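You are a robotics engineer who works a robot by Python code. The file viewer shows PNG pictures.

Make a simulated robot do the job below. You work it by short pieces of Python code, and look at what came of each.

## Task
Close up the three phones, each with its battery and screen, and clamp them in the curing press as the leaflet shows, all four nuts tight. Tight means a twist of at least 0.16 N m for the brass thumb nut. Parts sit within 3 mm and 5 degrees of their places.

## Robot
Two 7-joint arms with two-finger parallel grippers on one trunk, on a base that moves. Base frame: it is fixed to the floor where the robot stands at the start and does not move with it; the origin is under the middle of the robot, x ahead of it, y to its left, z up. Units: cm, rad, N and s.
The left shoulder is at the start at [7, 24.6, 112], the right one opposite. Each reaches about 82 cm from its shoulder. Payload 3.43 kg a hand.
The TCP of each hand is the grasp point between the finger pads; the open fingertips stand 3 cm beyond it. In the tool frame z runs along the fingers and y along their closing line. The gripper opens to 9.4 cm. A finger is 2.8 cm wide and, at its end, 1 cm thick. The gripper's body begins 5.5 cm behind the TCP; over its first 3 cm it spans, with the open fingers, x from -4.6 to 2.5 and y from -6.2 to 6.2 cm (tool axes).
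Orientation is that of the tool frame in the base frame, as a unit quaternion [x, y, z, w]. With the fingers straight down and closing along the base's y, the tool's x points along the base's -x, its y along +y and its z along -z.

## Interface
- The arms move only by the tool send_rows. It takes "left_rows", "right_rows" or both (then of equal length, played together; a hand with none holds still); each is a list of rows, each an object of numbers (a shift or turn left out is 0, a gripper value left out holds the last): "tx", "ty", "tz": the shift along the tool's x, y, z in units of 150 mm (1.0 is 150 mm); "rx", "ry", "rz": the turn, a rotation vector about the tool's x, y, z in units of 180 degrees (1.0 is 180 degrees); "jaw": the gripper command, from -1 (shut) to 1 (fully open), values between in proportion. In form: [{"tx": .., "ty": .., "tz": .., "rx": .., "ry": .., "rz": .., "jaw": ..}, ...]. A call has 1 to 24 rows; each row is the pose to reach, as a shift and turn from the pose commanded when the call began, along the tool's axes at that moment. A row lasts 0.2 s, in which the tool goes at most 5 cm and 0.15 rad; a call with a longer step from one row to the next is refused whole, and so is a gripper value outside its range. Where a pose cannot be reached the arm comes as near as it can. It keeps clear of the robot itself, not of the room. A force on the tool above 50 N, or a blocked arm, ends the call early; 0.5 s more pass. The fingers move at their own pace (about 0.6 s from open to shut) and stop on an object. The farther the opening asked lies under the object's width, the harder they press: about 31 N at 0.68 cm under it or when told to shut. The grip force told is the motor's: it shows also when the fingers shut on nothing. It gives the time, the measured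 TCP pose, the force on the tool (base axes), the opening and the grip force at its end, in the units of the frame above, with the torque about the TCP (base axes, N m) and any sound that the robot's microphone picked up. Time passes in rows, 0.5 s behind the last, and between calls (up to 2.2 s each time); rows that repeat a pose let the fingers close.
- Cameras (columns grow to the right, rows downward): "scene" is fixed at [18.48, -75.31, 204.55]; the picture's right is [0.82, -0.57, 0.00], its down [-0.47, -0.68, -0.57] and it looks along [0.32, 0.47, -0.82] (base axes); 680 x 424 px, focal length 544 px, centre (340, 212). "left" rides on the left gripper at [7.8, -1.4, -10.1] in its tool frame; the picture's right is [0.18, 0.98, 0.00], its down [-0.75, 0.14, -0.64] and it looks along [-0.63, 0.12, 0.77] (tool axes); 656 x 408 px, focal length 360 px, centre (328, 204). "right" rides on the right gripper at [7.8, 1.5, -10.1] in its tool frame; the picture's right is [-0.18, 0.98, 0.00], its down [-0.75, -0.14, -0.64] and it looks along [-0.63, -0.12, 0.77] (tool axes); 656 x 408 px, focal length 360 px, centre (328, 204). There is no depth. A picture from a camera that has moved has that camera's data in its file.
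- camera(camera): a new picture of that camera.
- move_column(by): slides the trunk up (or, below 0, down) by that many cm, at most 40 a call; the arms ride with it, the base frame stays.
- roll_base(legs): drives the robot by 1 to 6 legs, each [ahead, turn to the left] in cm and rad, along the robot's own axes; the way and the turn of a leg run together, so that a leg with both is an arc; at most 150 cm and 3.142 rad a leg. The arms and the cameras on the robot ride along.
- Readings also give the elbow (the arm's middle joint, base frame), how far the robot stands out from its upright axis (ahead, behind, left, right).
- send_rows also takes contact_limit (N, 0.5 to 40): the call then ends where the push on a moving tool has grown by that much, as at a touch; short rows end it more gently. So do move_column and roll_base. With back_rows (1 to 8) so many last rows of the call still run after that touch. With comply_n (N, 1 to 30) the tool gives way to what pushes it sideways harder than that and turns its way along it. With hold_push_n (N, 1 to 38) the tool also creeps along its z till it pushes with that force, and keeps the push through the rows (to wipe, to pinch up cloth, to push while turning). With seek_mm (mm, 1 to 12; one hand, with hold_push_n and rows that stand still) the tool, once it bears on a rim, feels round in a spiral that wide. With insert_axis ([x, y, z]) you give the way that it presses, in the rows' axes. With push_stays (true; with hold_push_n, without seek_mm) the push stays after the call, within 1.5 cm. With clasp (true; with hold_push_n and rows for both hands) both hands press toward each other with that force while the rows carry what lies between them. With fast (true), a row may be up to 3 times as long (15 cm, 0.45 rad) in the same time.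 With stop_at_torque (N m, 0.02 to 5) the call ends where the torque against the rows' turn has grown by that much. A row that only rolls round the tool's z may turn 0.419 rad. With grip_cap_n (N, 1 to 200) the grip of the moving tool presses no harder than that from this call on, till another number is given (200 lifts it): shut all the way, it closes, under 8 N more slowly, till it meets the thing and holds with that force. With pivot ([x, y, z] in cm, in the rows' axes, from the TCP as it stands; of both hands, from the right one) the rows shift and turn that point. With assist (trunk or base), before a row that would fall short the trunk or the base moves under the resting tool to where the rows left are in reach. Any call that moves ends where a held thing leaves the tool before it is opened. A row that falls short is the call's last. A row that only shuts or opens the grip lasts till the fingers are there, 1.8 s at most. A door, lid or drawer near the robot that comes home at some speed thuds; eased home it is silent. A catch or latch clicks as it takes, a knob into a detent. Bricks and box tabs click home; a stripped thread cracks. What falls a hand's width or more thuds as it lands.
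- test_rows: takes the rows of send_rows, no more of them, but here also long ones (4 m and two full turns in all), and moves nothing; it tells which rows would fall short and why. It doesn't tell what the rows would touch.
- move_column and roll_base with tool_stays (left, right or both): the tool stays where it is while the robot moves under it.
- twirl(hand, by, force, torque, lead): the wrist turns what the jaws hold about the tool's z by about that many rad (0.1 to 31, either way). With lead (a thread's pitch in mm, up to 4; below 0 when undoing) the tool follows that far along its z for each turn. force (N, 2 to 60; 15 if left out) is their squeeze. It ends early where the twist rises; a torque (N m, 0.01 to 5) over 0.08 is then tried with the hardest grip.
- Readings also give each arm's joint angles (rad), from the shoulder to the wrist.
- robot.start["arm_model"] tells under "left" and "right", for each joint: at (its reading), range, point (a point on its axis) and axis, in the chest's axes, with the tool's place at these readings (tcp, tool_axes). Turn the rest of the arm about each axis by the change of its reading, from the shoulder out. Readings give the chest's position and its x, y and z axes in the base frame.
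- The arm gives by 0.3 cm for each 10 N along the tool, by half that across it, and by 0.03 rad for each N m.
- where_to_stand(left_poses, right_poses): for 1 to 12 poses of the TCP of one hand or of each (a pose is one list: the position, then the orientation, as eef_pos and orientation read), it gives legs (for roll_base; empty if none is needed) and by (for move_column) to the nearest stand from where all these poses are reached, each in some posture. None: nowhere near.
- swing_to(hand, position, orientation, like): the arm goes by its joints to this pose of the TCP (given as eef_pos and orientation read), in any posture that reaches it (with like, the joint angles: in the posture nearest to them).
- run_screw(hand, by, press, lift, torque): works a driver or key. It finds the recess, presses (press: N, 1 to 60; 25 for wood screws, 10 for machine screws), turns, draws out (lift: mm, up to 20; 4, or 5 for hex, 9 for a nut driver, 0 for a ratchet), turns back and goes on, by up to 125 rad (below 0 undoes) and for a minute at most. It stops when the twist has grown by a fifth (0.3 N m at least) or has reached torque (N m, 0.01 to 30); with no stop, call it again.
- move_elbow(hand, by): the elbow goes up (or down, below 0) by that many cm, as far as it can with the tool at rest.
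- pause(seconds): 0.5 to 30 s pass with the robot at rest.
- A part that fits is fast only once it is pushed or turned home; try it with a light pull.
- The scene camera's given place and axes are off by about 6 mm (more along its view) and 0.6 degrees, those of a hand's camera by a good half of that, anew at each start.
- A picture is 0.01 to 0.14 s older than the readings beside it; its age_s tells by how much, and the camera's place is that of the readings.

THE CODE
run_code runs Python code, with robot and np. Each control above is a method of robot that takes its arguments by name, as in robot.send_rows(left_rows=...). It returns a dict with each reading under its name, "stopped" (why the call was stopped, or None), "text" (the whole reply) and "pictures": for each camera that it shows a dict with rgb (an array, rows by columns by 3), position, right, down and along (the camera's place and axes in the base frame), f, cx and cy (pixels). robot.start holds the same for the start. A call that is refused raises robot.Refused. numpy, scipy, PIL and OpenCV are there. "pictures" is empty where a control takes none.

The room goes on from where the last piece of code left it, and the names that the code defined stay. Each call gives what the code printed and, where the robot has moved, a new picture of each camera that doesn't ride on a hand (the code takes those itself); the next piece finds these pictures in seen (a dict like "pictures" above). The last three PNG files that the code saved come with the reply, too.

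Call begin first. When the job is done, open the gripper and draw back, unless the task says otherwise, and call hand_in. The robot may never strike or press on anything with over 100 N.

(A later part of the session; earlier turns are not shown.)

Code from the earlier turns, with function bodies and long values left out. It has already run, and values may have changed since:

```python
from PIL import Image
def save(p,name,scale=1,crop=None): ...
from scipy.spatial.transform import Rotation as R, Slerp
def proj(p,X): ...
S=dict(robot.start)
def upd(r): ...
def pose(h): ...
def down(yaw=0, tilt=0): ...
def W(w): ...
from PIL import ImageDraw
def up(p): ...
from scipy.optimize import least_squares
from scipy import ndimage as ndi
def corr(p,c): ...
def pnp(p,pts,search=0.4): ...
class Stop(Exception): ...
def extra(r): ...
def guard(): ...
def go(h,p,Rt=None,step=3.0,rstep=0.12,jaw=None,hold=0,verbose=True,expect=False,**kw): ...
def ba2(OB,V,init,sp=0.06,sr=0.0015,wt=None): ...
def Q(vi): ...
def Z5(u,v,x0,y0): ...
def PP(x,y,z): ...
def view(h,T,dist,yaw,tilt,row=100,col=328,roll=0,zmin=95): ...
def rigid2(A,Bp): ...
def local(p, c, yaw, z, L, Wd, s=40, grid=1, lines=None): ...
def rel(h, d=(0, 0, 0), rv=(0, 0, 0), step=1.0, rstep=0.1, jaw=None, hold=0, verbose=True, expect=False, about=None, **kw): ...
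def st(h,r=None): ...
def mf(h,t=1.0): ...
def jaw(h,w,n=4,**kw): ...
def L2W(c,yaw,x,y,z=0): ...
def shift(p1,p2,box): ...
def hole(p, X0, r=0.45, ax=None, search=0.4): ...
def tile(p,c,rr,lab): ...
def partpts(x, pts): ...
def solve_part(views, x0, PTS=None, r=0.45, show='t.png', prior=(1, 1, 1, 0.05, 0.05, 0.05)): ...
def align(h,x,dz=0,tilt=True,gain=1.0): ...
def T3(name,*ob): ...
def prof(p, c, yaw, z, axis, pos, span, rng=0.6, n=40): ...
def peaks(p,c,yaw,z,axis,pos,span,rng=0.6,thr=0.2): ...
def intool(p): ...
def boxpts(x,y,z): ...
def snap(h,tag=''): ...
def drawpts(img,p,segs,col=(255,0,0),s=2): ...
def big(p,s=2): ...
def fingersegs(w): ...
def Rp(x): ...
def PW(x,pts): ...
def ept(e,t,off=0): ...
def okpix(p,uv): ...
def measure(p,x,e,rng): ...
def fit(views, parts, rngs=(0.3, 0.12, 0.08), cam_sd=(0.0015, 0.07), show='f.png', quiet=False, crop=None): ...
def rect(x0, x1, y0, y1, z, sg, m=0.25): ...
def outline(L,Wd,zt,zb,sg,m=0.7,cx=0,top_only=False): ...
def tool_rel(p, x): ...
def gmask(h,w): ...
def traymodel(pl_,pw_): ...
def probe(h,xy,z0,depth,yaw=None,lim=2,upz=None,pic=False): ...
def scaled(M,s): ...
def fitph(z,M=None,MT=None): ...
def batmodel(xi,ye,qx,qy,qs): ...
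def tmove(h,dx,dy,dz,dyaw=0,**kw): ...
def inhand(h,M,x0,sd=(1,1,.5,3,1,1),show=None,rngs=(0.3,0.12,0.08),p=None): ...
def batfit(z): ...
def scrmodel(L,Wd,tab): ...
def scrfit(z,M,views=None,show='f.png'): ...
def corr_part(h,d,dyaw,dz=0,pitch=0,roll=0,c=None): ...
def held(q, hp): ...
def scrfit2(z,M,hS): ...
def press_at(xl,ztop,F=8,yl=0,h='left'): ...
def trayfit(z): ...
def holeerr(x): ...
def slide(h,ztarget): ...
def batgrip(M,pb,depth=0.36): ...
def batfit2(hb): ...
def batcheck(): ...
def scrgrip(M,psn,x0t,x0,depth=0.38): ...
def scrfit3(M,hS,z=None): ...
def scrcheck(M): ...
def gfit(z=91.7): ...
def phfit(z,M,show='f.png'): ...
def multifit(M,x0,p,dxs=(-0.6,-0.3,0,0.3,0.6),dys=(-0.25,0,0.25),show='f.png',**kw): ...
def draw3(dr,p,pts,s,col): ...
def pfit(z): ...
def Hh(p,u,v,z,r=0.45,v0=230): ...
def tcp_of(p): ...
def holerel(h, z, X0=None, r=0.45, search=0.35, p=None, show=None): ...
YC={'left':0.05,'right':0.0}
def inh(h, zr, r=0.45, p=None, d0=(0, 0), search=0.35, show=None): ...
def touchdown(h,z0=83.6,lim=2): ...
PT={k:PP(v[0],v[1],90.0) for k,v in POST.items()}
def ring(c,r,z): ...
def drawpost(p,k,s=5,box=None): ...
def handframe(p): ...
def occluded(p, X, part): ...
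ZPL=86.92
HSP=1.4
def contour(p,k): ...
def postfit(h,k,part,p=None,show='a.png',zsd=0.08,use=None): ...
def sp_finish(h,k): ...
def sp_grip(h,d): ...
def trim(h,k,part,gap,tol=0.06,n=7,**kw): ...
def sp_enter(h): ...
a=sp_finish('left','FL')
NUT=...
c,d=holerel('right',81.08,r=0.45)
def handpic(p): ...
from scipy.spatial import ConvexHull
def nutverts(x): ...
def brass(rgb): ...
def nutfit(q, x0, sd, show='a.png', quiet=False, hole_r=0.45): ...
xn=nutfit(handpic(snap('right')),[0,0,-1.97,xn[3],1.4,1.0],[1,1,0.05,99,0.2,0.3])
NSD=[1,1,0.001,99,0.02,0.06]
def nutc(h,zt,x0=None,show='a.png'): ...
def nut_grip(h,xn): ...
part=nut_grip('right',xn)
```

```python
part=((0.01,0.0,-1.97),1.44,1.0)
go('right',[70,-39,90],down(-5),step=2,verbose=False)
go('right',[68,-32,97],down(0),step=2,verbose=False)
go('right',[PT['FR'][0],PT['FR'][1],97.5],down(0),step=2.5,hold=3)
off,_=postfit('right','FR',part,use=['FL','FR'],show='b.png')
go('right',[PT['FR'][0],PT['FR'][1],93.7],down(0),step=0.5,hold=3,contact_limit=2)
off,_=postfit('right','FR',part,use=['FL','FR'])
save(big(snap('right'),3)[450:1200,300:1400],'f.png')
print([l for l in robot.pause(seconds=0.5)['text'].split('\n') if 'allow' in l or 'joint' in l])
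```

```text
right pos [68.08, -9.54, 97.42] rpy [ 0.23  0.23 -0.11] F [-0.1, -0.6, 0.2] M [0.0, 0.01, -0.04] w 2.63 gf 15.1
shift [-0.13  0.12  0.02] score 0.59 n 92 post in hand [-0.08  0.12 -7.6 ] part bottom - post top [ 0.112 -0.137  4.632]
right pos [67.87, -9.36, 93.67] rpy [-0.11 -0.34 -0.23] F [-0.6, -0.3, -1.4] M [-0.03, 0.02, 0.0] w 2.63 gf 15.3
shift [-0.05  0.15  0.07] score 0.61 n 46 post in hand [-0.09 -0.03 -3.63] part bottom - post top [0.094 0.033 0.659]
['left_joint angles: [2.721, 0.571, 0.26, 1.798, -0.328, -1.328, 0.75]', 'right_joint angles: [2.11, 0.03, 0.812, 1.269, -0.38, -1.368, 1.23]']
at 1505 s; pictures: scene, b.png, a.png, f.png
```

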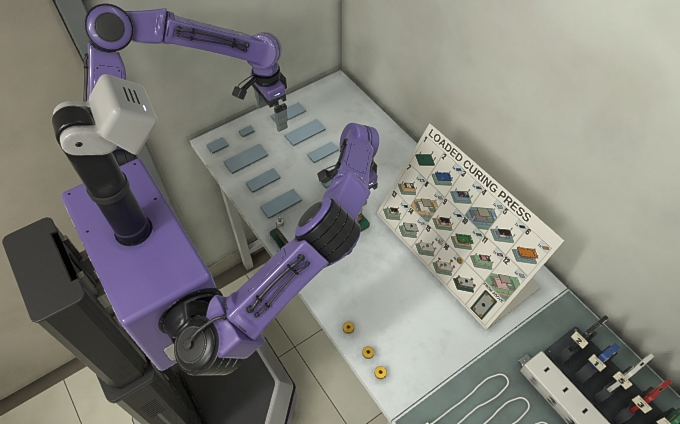

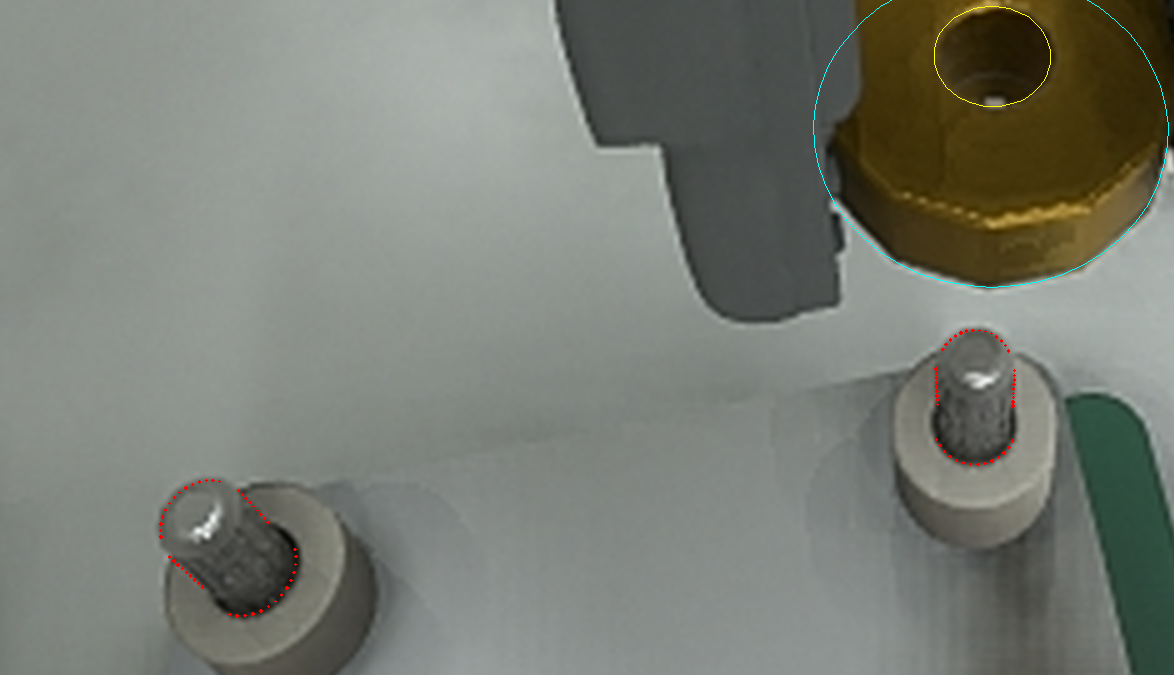

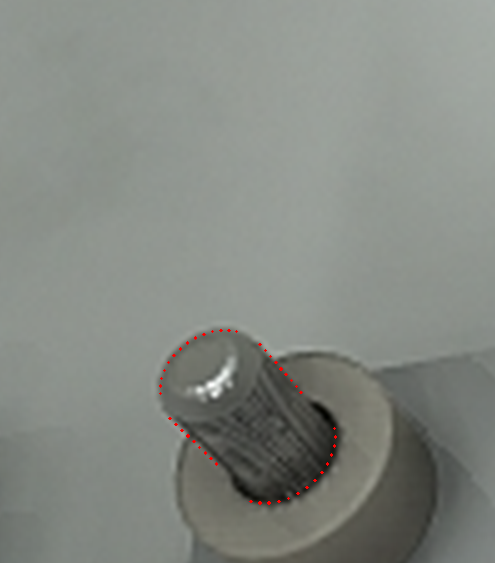

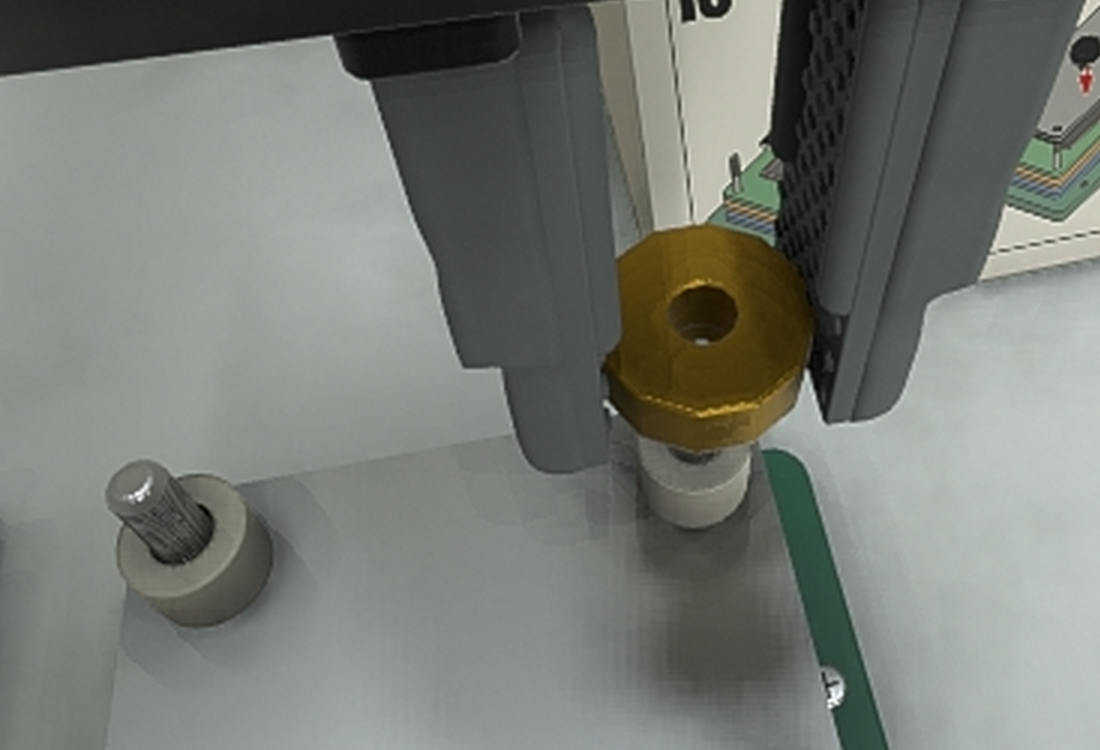

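```python
def ownview(h,k,part,name='b.png'):
    p=snap(h); off,relp=postfit(h,k,part,p=p,use=[k[0]+'L',k[0]+'R'],show=None); t,Rl=handframe(p); top=t+Rl.apply(relp)
    S_=7; I=Image.fromarray(big(p,S_)); dr=ImageDraw.Draw(I); dz=top[2]-90
    draw3(dr,p,ring(top,0.88,ZPL+dz),S_,'red'); draw3(dr,p,ring(top,0.88,ZPL+HSP+dz),S_,'red'); draw3(dr,p,ring(top,0.28,top[2]),S_,'cyan')
    c=np.array(part[0]); draw3(dr,p,t+Rl.apply(ring(c,0.45,c[2])),S_,'yellow')
    u,v=proj(p,top); X,Y=(655.5-u)*S_,(407.5-v)*S_; I.crop((int(X-450),int(Y-400),int(X+450),int(Y+450))).save(name); return off
off=trim('right','FR',part,0.3,use=['FL','FR'],tol=0.045)
ownview('right','FR',part,'a.png')
r=rel('right',(0,0,-1.0),step=0.045,contact_limit=2,expect=True); print(mf('right',0.7),S['right_moment'])
ownview('right','FR',part); print(r['text'])
```

```text
shift [-0.04  0.15  0.07] score 0.6 n 46 post in hand [-0.09 -0.04 -3.6 ] part bottom - post top [0.103 0.044 0.629]
shift [ 0.07 -0.    0.09] score 0.57 n 46 post in hand [-0.06  0.03 -3.31] part bottom - post top [ 0.066 -0.032  0.339]
shift [ 0.09 -0.    0.07] score 0.59 n 46 post in hand [-0.05  0.04 -3.34] part bottom - post top [ 0.057 -0.041  0.369]
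shift [0.08 0.01 0.08] score 0.59 n 46 post in hand [-0.05  0.04 -3.33] part bottom - post top [ 0.057 -0.04   0.359]
shift [-0.04  0.04  0.08] score 0.55 n 46 post in hand [ 0.06  0.02 -3.42] part bottom - post top [-0.05  -0.015  0.454]
shift [-0.1   0.06  0.06] score 0.57 n 46 post in hand [-0.03 -0.05 -3.15] part bottom - post top [0.036 0.056 0.179]
shift [-0.12  0.04  0.08] score 0.58 n 46 post in hand [-0.05 -0.07 -3.13] part bottom - post top [0.056 0.076 0.159]
shift [-0.02 -0.06  0.07] score 0.56 n 46 post in hand [ 0.05  0.04 -3.27] part bottom - post top [-0.045 -0.043  0.302]
shift [-0.02 -0.06  0.07] score 0.56 n 46 post in hand [ 0.05  0.04 -3.27] part bottom - post top [-0.045 -0.043  0.302]
['stopped in row 13 (right hand): the force on the tool changed by as much as was asked; the commanded pose now ']
right pos [67.72, -9.28, 92.89] rpy [-0.11 -0.34 -0.23] F [-0.9, 0.3, 0.3] M [0.0, -0.03, -0.02] w 2.63 gf 15.6
[-0.17 -0.5   0.26] [0.01, -0.04, -0.03]
shift [-0.12  0.06  0.07] score 0.59 n 46 post in hand [ 0.02  0.03 -2.9 ] part bottom - post top [-0.009 -0.029 -0.069]
time_s: 1514.3
left_eef_pos: [62.0, 21.96, 100.94]
left_orientation: [0.003, 1.0, 0.001, -0.001]
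left_wrist_force: [-0.6, -0.1, -0.6]
left_moment: [0.01, 0.0, 0.02]
left_gripper_width: 9.38
left_gripper_force: 0.0
left_joint angles: [2.721, 0.571, 0.26, 1.798, -0.328, -1.328, 0.75]
left_elbow: [32.47, 31.7, 132.14]
right_eef_pos: [67.72, -9.28, 92.89]
right_orientation: [0.002, 1.0, -0.001, 0.003]
right_wrist_force: [-0.9, 0.3, 0.3]
right_moment: [0.0, -0.03, -0.02]
right_gripper_width: 2.63
right_gripper_force: 15.6
right_joint angles: [2.103, 0.026, 0.803, 1.276, -0.389, -1.347, 1.225]
right_elbow: [45.34, -31.14, 123.85]
right joints allow a turn about the tool's z of: [2.094, -4.887]
trunk travel left (down, up): [-69.0, 15.0]
robot x, y, heading: [12.77, -7.32, -0.007]
stands out: [61.0, 27.2, 47.1, 31.5]
chest position: [12.42, -7.79, 111.0]
chest axes: [[1.0, -0.0062, -0.0001], [0.0062, 1.0, -0.0001], [0.0001, 0.0001, 1.0]]
stops so far: 3, the hardest at 57 N
stopped in row 13 (right hand): the force on the tool changed by as much as was asked; the commanded pose now lies on the row's line, as far along as the tool got
at 1515 s; pictures: scene, a.png, b.png
```

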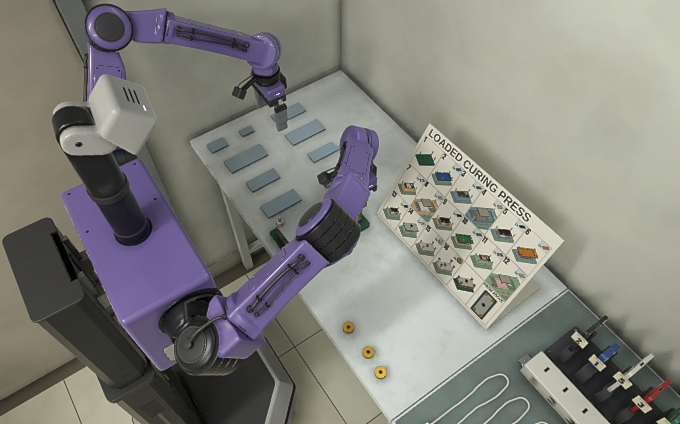

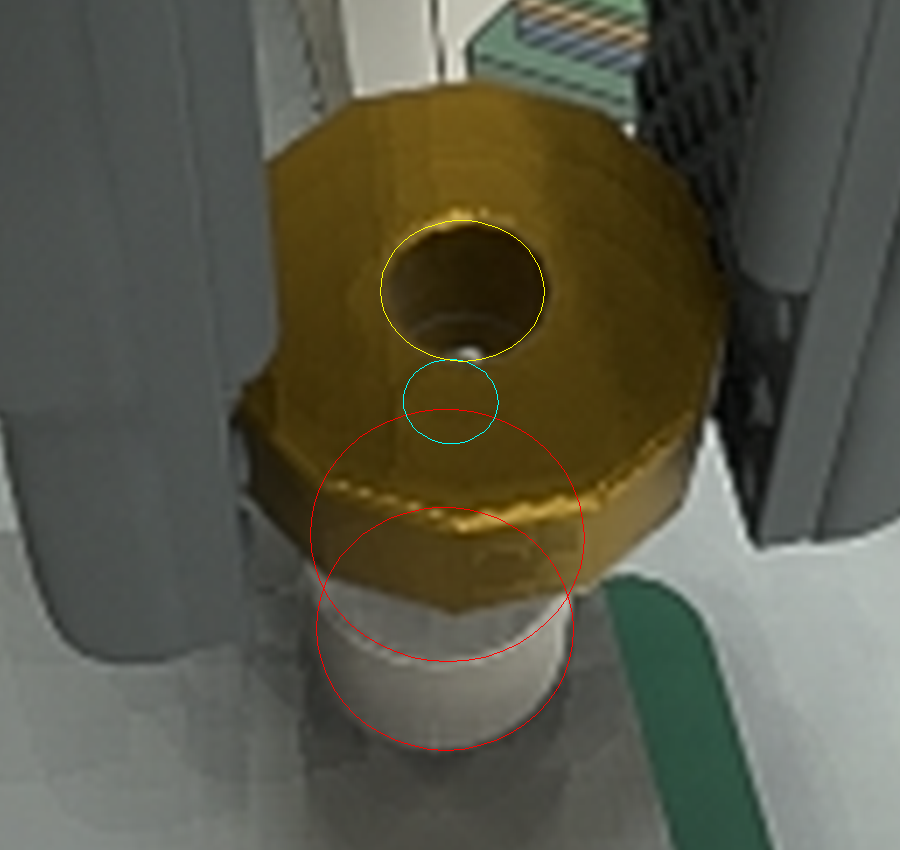

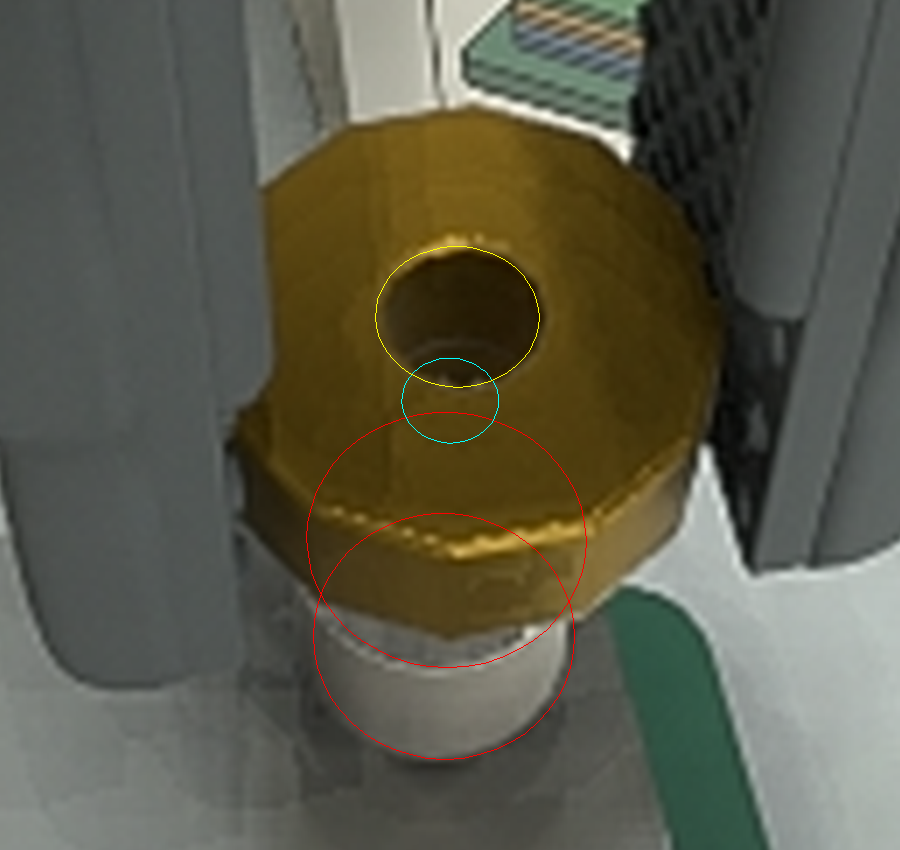

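```python
def roll(h,ang,n=10,dz=0,pre=1,**kw):
    rows=[dict(tz=0)]*pre+[dict(rz=ang*i/n/np.pi,tz=dz*i/n/15) for i in range(1,n+1)]; rows+=[rows[-1]]*2
    r=upd(robot.send_rows(**{h+'_rows':rows},**kw)); ex=[l[:200] for l in extra(r) if not l.startswith('stops so far')]
    p,Rt=pose(h); e=(Rt*down(0).inv()).as_euler('xyz',degrees=True)
    print('roll',ang,'pos',p,'rpy',np.round(e,1),'F',S.get(h+'_mean force'),'M',S[h+'_moment'],'w',S[h+'_gripper_width'],'j7',S[h+'_joint angles'][6],ex); return r
roll('right',0,n=3,hold_push_n=2.5)
for i in range(3): roll('right',-1.35,n=7,hold_push_n=2.5)
save(big(snap('right'),3)[450:1200,300:1500],'a.png')
```

```text
roll 0 pos [67.72 -9.28 92.89] rpy [-0.1 -0.3 -0.3] F [-0.13, -0.27, 1.63] M [-0.03, 0.02, -0.01] w 2.63 j7 1.223 []
roll -1.35 pos [67.73 -9.33 92.89] rpy [-0.2  0.1 77.7] F [0.33, -0.66, 2.74] M [-0.03, 0.01, 0.0] w 2.62 j7 0.016 []
roll -1.35 pos [67.75 -9.29 92.89] rpy [  0.1   0.4 154.7] F [0.62, 0.1, 2.25] M [0.01, 0.0, -0.02] w 2.62 j7 -1.213 []
roll -1.35 pos [68.01 -9.33 92.54] rpy [   0.4   -0.  -127.8] F [-0.17, -0.26, -0.58] M [0.03, 0.01, 0.0] w 2.54 j7 -2.477 []
at 1523 s; pictures: scene, a.png
```

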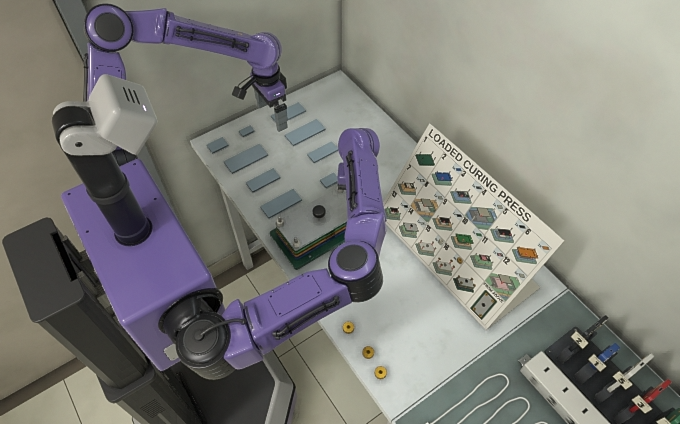

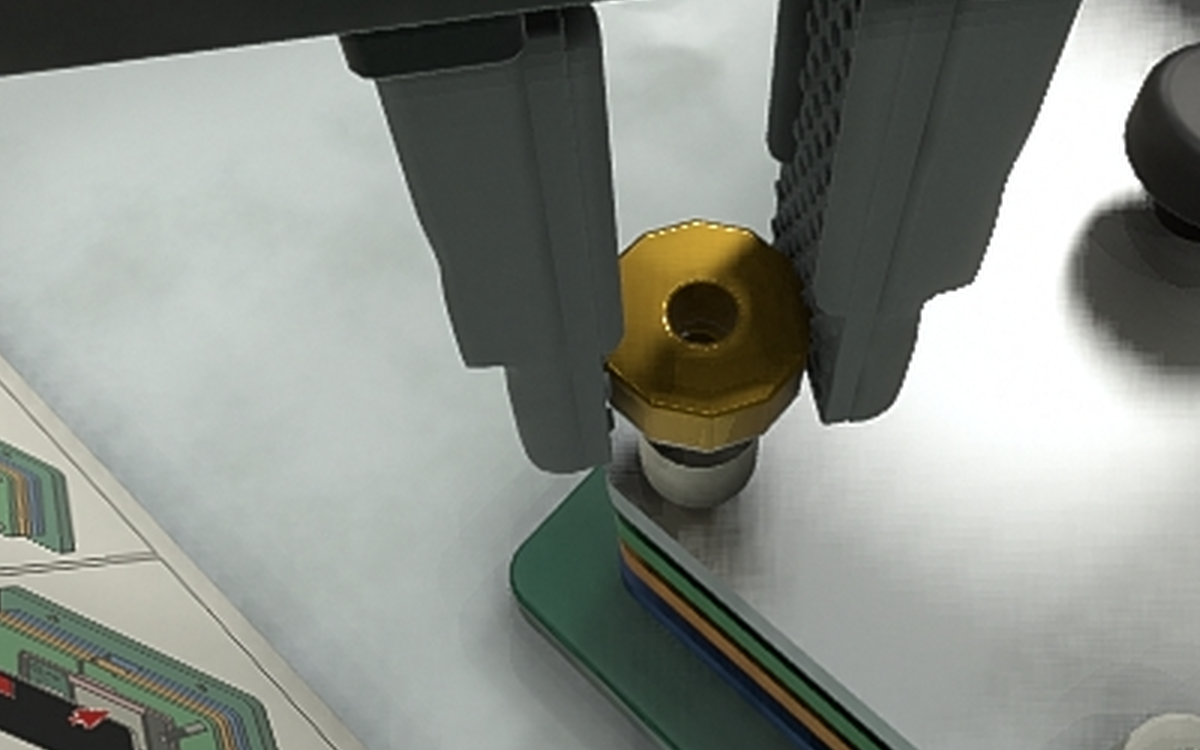

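```python
roll('right',0,n=6,hold_push_n=3)
for i in range(4): r=roll('right',1.45,n=7,hold_push_n=3)
print([l for l in r['text'].split('\n') if 'allow' in l])
save(big(snap('right'),3)[450:1200,300:1500],'a.png')
```

```text
roll 0 pos [67.85 -9.45 91.73] rpy [   0.3   -0.2 -127.9] F [-0.77, -0.95, -0.09] M [-0.01, 0.09, 0.01] w 2.54 j7 -2.484 []
roll 1.45 pos [67.71 -9.2  91.85] rpy [  0.2   0.1 148.8] F [-1.62, 1.98, 2.48] M [-0.01, 0.03, 0.02] w 2.54 j7 -1.206 []
roll 1.45 pos [67.91 -9.14 91.86] rpy [-0.2 -0.1 65.8] F [3.84, 5.13, 2.11] M [0.18, -0.1, 0.01] w 2.54 j7 0.002 []
roll 1.45 pos [68.17 -9.28 91.72] rpy [ -0.2  -0.4 -17.5] F [4.95, 0.94, 2.39] M [0.08, -0.09, 0.0] w 2.54 j7 1.176 []
roll 1.45 pos [68.01 -9.52 91.75] rpy [  0.2  -0.3 -58.8] F [4.95, 0.94, 2.39] M [-0.06, 0.01, 0.02] w 2.54 j7 1.77 ['the right upper arm leant on something, up to 48 N', 'hardest press of base, trunk or arm so far: 47 N', "stopped in row 7 (right hand): the arm was blocked (upper arm on the robot's body); the commanded pose is now the measured one"]
["right joints allow a turn about the tool's z of: [0.0, -5.585]"]
at 1534 s; hardest press of base, trunk or arm so far: 47 N; pictures: scene, a.png
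```

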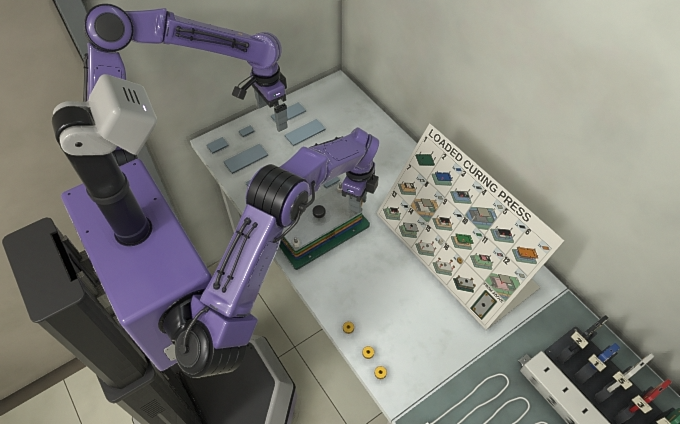

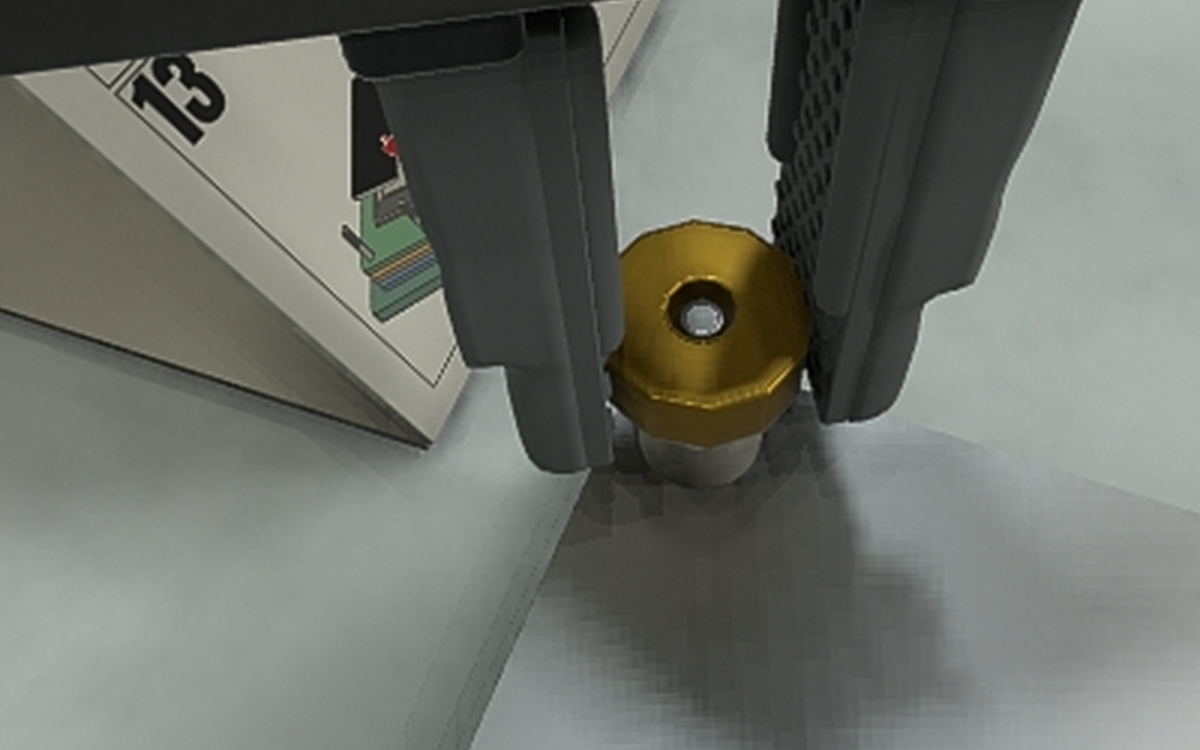

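```python
r=upd(robot.send_rows(right_rows=[dict(jaw=W(3.8))]*3)); print(extra(r)); st('right'); print(S['right_elbow'],S['right_joint angles'])
r=roll('right',-1.6,n=8,pre=0); print(S['right_elbow'],S['right_joint angles']); print(extra(r))
am=robot.start['arm_model']['right']
print({k:(v if k!='joints' else None) for k,v in am.items()} if isinstance(am,dict) else am)
if isinstance(am,dict) and 'joints' in am: print([j['range'] for j in am['joints']])
save(big(snap('right'),3)[450:1200,300:1500],'a.png')
```

```text
['the right upper arm leant on something, up to 41 N', 'hardest press of base, trunk or arm so far: 47 N', 'stops so far: 4, the hardest at 57 N']
right pos [68.05, -9.49, 91.76] rpy [  0.21  -0.14 -58.82] F [-1.0, 0.3, -0.1] M [0.01, -0.01, -0.01] w 3.76 gf 0.0
[41.28, -21.61, 126.82] [2.306, -0.356, 0.278, 1.267, 0.335, -1.148, 1.772]
roll -1.6 pos [68.04 -9.52 91.71] rpy [-0.3 -0.  32.8] F [0.21, -0.19, 0.14] M [-0.02, 0.05, 0.0] w 3.76 j7 0.518 ['the right upper arm leant on something, up to 26 N', 'hardest press of base, trunk or arm so far: 47 N']
[44.52, -28.82, 125.02] [2.157, -0.065, 0.649, 1.267, -0.236, -1.246, 0.518]
['the right upper arm leant on something, up to 26 N', 'hardest press of base, trunk or arm so far: 47 N', 'stops so far: 4, the hardest at 57 N']
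{'at': [2.96008, 1.05505, 0.69098, 2.22844, -0.25447, -1.94412, 1.52681], 'range': [[-1.15192, 2.96706], [-0.40143, 2.56563], [-2.56563, 2.56563], [0.03491, 2.51327], [-2.86234, 2.86234], [-2.86234, 2.86234], [-3.00197, 3.00197]], 'point': [[6.99, -17.7, 0.01], [6.99, -24.62, 0.01], [7.76, -32.18, 4.22], [12.11, -48.87, 15.26], [20.56, -41.99, 17.4], [34.76, -24.24, 17.97], [34.77, -24.24, 12.47]], 'axis': [[0.0, -1.0, 0.0001], [0.9836, 0.0, -0.1804], [0.089, -0.8699, 0.4851], [-0.5059, 0.3801, 0.7743], [0.6246, 0.7805, 0.025], [0.8661, -0.0363, -0.4986], [0.0019, 0.0007, -1.0]], 'slides': [False, False, False, False, False, False, False], 'tcp': [34.8, -24.23, -1.03], 'tool_axes': [[-1.0, -0.0016, -0.0019], [-0.0016, 1.0, 0.0007], [0.0019, 0.0007, -1.0]]}
at 1537 s; hardest press of base, trunk or arm so far: 47 N; pictures: scene, a.png
```

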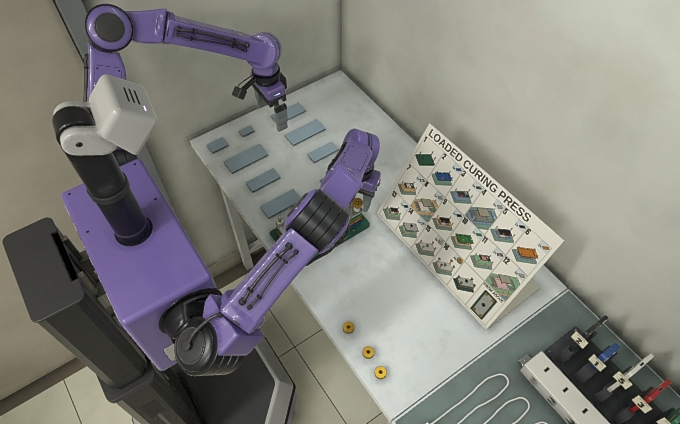

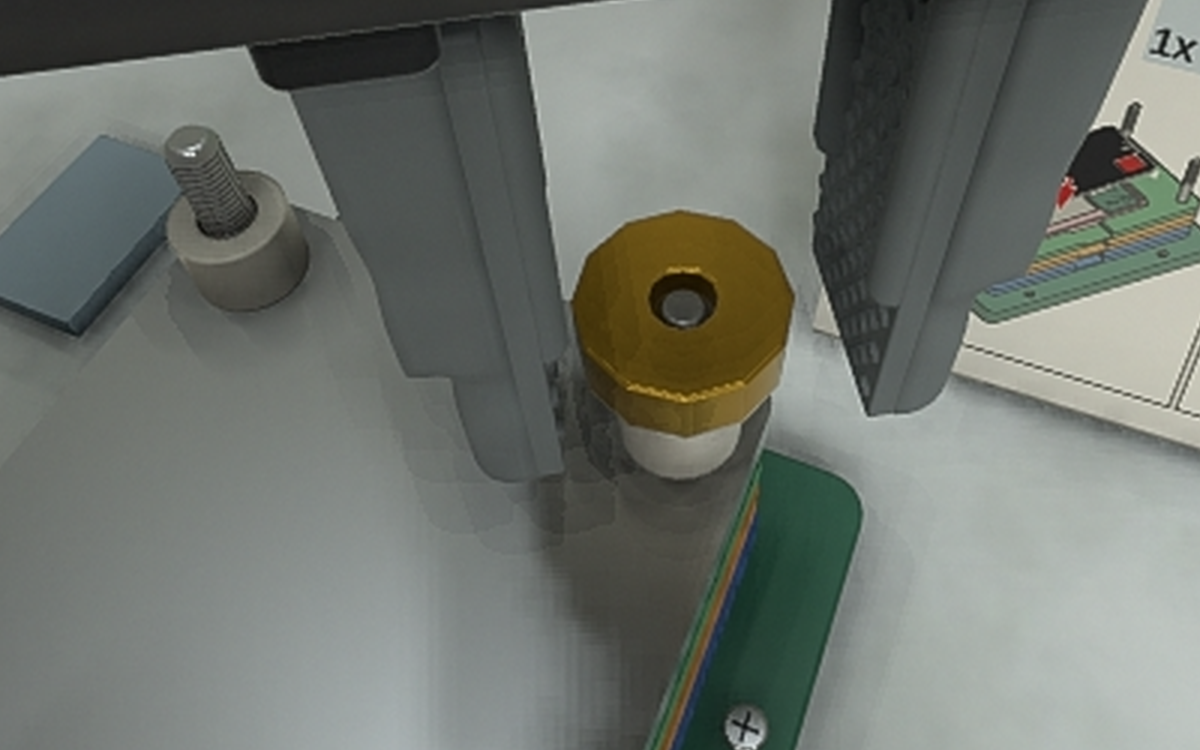

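```python
rel('right',(0,0,1.5),step=0.3,contact_limit=3,verbose=False); rel('right',(0,0,6),step=1.5,verbose=False)
go('right',[60,-18,101],down(30),step=2)
r=upd(robot.roll_base(legs=[[-7,0]])); print(extra(r),S['robot x, y, heading'])
go('left',[52,14,104],down(0),step=2); print(S['left_elbow'])
r=upd(robot.roll_base(legs=[[0,0.45]],tool_stays='both')); print(r['text'])
```

```text
['hardest press of base, trunk or arm so far: 47 N']
['hardest press of base, trunk or arm so far: 47 N']
['hardest press of base, trunk or arm so far: 47 N']
right pos [59.89, -18.06, 101.14] rpy [ 0.    0.   30.13] F [-0.4, 0.1, -0.4] M [0.0, 0.0, 0.0] w 3.76 gf 0.0
['hardest press of base, trunk or arm so far: 47 N', 'stops so far: 4, the hardest at 57 N'] [5.55, -7.57, -0.005]
['hardest press of base, trunk or arm so far: 47 N']
['hardest press of base, trunk or arm so far: 47 N']
['hardest press of base, trunk or arm so far: 47 N']
left pos [51.92, 14.25, 104.02] rpy [-0.23 -0.23  0.23] F [0.6, -0.2, 0.5] M [-0.01, 0.02, -0.04] w 9.38 gf 0.0
[23.98, 28.54, 134.97]
time_s: 1550.7
left_eef_pos: [51.91, 14.29, 104.03]
left_orientation: [-0.001, 1.0, -0.002, -0.001]
left_wrist_force: [0.2, 0.6, -0.2]
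left_moment: [-0.04, -0.03, 0.0]
left_gripper_width: 9.38
left_gripper_force: 0.0
left_joint angles: [2.417, -0.024, 0.754, 1.351, -0.054, -1.477, 0.773]
left_elbow: [21.02, 23.94, 131.38]
right_eef_pos: [52.73, -17.95, 101.1]
right_orientation: [-0.261, 0.965, 0.0, 0.001]
right_wrist_force: [0.1, 0.5, 0.7]
right_moment: [-0.01, -0.02, 0.0]
right_gripper_width: 3.76
right_gripper_force: 0.1
right_joint angles: [2.962, 1.119, 0.358, 2.229, -0.609, -1.703, 1.183]
right_elbow: [37.65, -47.48, 123.78]
trunk travel left (down, up): [-69.1, 14.9]
robot x, y, heading: [5.5, -7.69, 0.443]
stands out: [57.3, 27.2, 31.2, 58.2]
chest position: [5.16, -7.69, 111.16]
chest axes: [[0.9025, 0.4307, -0.0001], [-0.4307, 0.9025, -0.0002], [0.0001, 0.0002, 1.0]]
hardest press of base, trunk or arm so far: 47 N
stops so far: 4, the hardest at 57 N
at 1551 s; hardest press of base, trunk or arm so far: 47 N; pictures: scene
```

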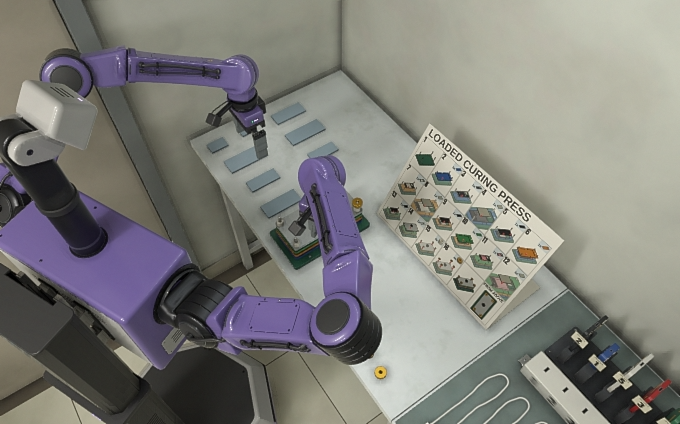

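```python
def extra(r):
    keys=('time_s','left_','right_','trunk travel','chest ','robot x','stands out','hardest press of base, trunk or arm so far: 47')
    return [l for l in r['text'].split('\n') if not l.startswith(keys) and 'joints allow' not in l]
_roll=roll
def roll(h,ang,n=10,**kw):
    r=_roll(h,ang,n=n,**kw); J=S[h+'_joint angles']; print('   j2',J[1],'elbow',S[h+'_elbow'])
    if 'leant' in r['text'] or J[1]<0.05: raise Stop('shoulder margin')
    return r
def nut_pick(nm,yaw=10):
    N=NUT[nm]
    go('right',[N[0],N[1],92],down(yaw),step=2.5,jaw=W(4.2),verbose=False)
    go('right',[N[0],N[1],85.0],down(yaw),step=1.2,hold=3,contact_limit=4); print(S['right_joint angles'])
    c,d=holerel('right',81.08,r=0.45,search=0.5)
    xn=nutfit(handpic(holerel.p),[d[0],d[1],d[2],0,1.43,0.93],NSD,show=None)
    tmove('right',xn[0],xn[1]-YC['right'],0,xn[3],hold=2,verbose=False)
    touchdown('right'); xn=nutc('right',-1.97)
    part=nut_grip('right',xn); c=inh('right',-1.97,d0=part[0][:2],search=0.1)
    return (((part[0][0]+c[0])/2,np.clip(c[1],-0.02,0.02),-1.97),1.44,1.0)
go('right',[51,-28,98],down(15),step=2.5,verbose=False)
part=nut_pick('n1'); print(part)
```

```text
right pos [48.91, -33.27, 85.0] rpy [-0.16 -0.56  9.52] F [0.2, -0.2, 0.5] M [0.03, 0.0, 0.04] w 4.25 gf 0.1
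[2.391, 2.323, 0.735, 2.407, -1.197, -2.33, 1.382]
hole [ 49.17  -33.124  81.08 ] r 0.448 e 0.024 rel [ 0.17   0.113 -4.01 ]
nut [ 0.121  0.13  -4.01  -6.779  1.425  0.928] inl 0.74 | hole [0.139 0.126] 0.448 0.021
['stopped in row 17 (right hand): the force on the tool changed by as much as was asked; the commanded pose now ']
touch [48.87, -32.92, 82.93] [0.37 0.   0.29]
nut [ 0.023 -0.145 -1.97  -0.486  1.421  0.959] inl 0.8 | hole [ 0.03  -0.147] 0.44 0.02
['stopped in row 8 (right hand): the force on the tool changed by as much as was asked; the commanded pose now l']
touch [48.93, -33.04, 83.08] [0.32 0.13 0.61]
nut [ 0.005 -0.003 -1.97   0.31   1.421  0.957] inl 0.77 | hole [ 0.013 -0.005] 0.442 0.021
right pos [48.95, -33.07, 83.08] rpy [ 0.11 -0.35  2.52] F [-0.5, -0.2, -0.5] M [0.0, 0.02, 0.01] w 2.63 gf 15.6
nut [ 0.014 -0.078 -1.97  -0.978  1.404  1.006] inl 0.55 | hole [ 0.012 -0.026] 0.445 0.046
in hand [ 0.014 -0.029 -1.97 ] r 0.441 e 0.039
((np.float64(0.013689093679744203), np.float64(-0.02), -1.97), 1.44, 1.0)
at 1572 s; hardest press of base, trunk or arm so far: 47 N; pictures: scene, a.png
```

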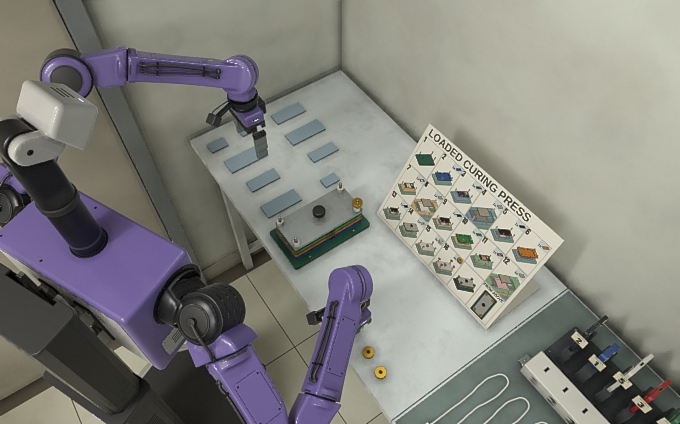

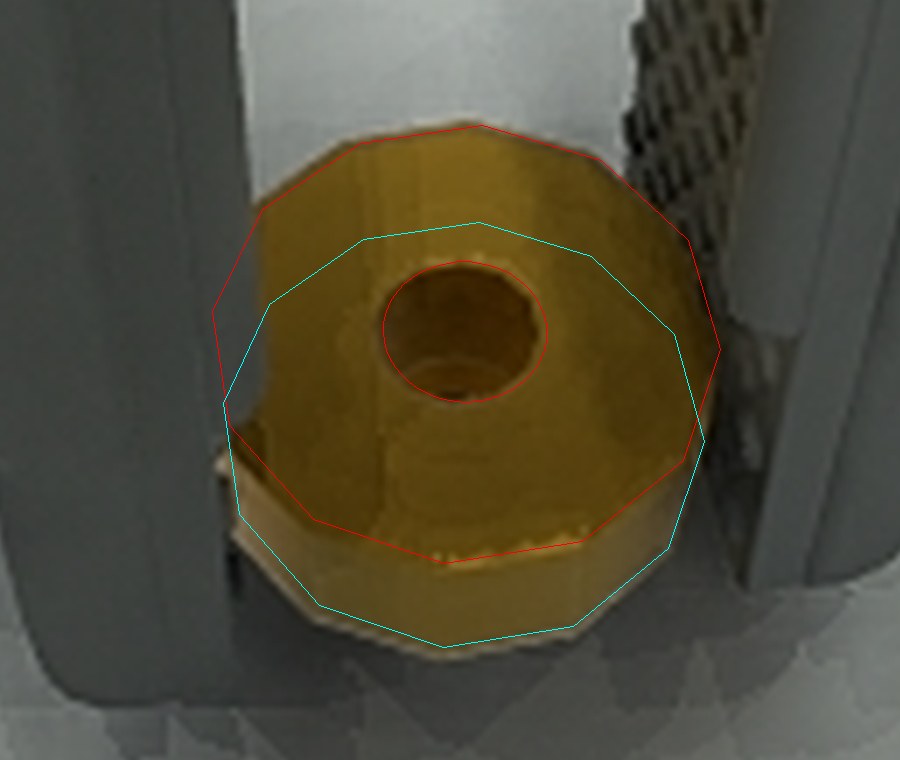

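```python
def nut_to(k,part):
    p=pose('right')[0]
    go('right',[p[0]+1,p[1]+1,91],down(5),step=2,verbose=False)
    go('right',[(p[0]+PT[k][0])/2,-25,97.5],down(0),step=2,verbose=False)
    go('right',[PT[k][0],PT[k][1],97.5],down(0),step=2.5,hold=3); print(S['right_joint angles'])
    off,_=postfit('right',k,part,use=[k[0]+'L',k[0]+'R'],show='f.png')
    rel('right',(-off[0],-off[1],0.7-off[2]),step=0.4,hold=3,contact_limit=2)
nut_to('NL',part)
off=trim('right','NL',part,0.3,use=['NL','NR'],tol=0.045,n=4)
r=rel('right',(0,0,-1.0),step=0.045,contact_limit=2,expect=True); print(mf('right',1),S['right_moment'])
ownview('right','NL',part)
```

```text
right pos [49.2, -2.05, 97.52] rpy [ 0.11 -0.23 -0.11] F [0.2, 0.1, -0.2] M [-0.02, 0.01, -0.02] w 2.63 gf 14.7
[2.147, 0.778, 1.134, 2.073, -0.735, -1.642, 2.112]
shift [-0.02 -0.01  0.03] score 0.63 n 92 post in hand [-0.09  0.1  -7.66] part bottom - post top [ 0.075 -0.131  4.685]
right pos [49.11, -1.99, 93.66] rpy [ 0.11 -0.23 -0.  ] F [0.3, -0.5, -0.8] M [-0.02, 0.02, -0.01] w 2.63 gf 15.1
shift [-0.1   0.06  0.02] score 0.7 n 46 post in hand [-0.08  0.12 -3.66] part bottom - post top [ 0.087 -0.144  0.693]
shift [0.01 0.04 0.04] score 0.73 n 46 post in hand [ 0.02  0.   -3.38] part bottom - post top [-0.005 -0.023  0.413]
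['stopped in row 12 (right hand): the force on the tool changed by as much as was asked; the commanded pose now ']
right pos [49.16, -1.86, 92.88] rpy [ 0.11 -0.23 -0.  ] F [-1.0, 0.4, 0.3] M [0.0, -0.02, -0.02] w 2.63 gf 15.0
[-0.16  0.17  0.73] [0.0, -0.01, 0.0]
shift [-0.12 -0.08  0.02] score 0.72 n 46 post in hand [-0.02 -0.01 -2.93] part bottom - post top [ 0.031 -0.007 -0.043]
at 1585 s; hardest press of base, trunk or arm so far: 47 N; pictures: scene, f.png, a.png, b.png
```

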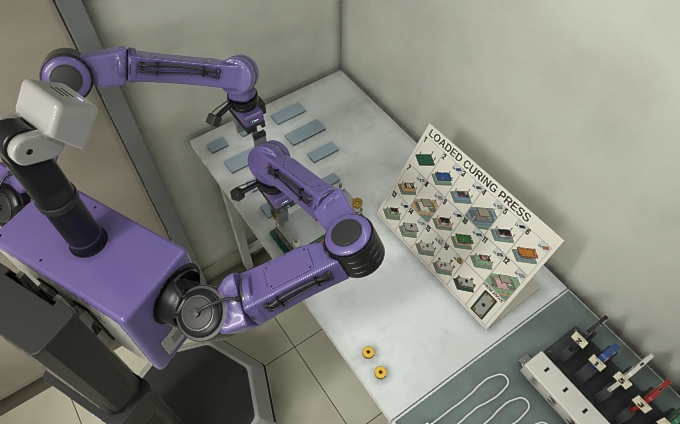

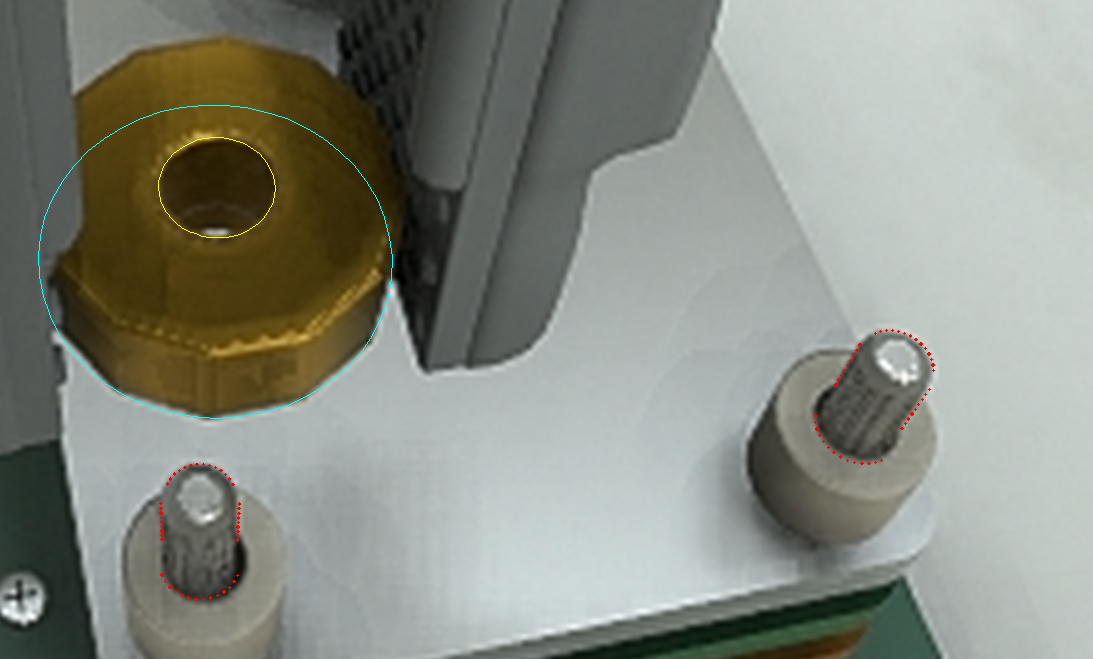

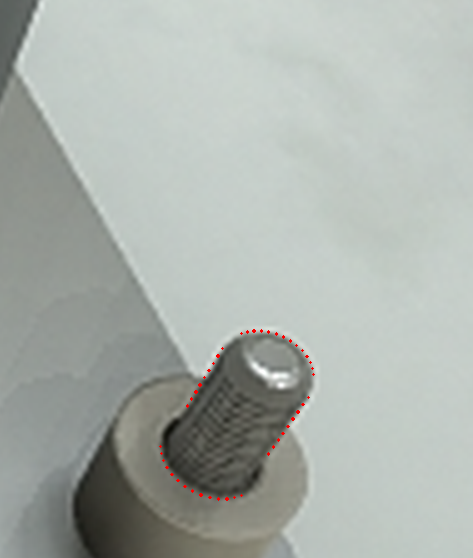

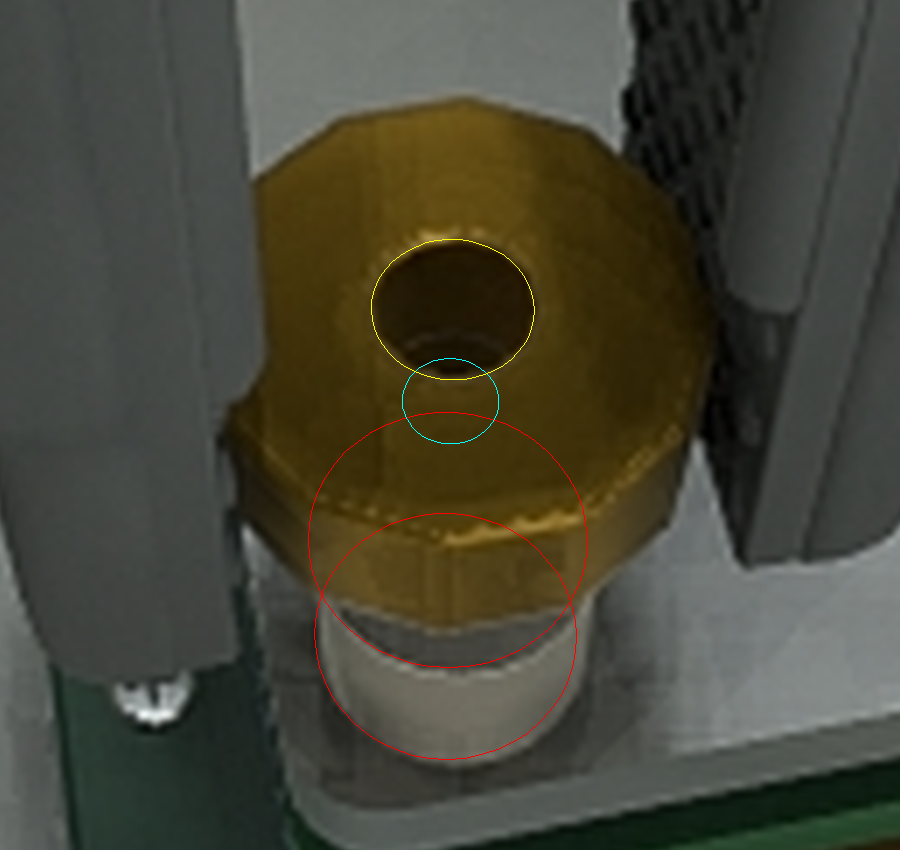

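```python
go('left',[50,25,106],down(15),step=2); print(S['left_elbow'],S['left_joint angles'])
def sunk(): return pose('right')[0][2]<92.6
for i in range(3):
    roll('right',-1.2,n=8,hold_push_n=2.5)
    if sunk(): break
save(big(snap('right'),3)[450:1200,300:1500],'a.png')
```

```text
left pos [50.03, 25.07, 105.9] rpy [ 0.08 -0.24 14.95] F [0.3, 0.3, 0.7] M [0.02, 0.0, -0.02] w 9.38 gf 0.0
[17.52, 28.59, 132.71] [2.489, 0.148, 0.604, 1.414, -0.052, -1.494, 0.843]
roll -1.2 pos [49.15 -1.7  92.53] rpy [-0.2 -0.4 68.8] F [0.11, 0.49, 0.08] M [0.02, 0.02, 0.01] w 2.52 j7 0.956 []
   j2 0.803 elbow [49.22, -35.1, 117.69]
at 1590 s; hardest press of base, trunk or arm so far: 47 N; pictures: scene, a.png
```

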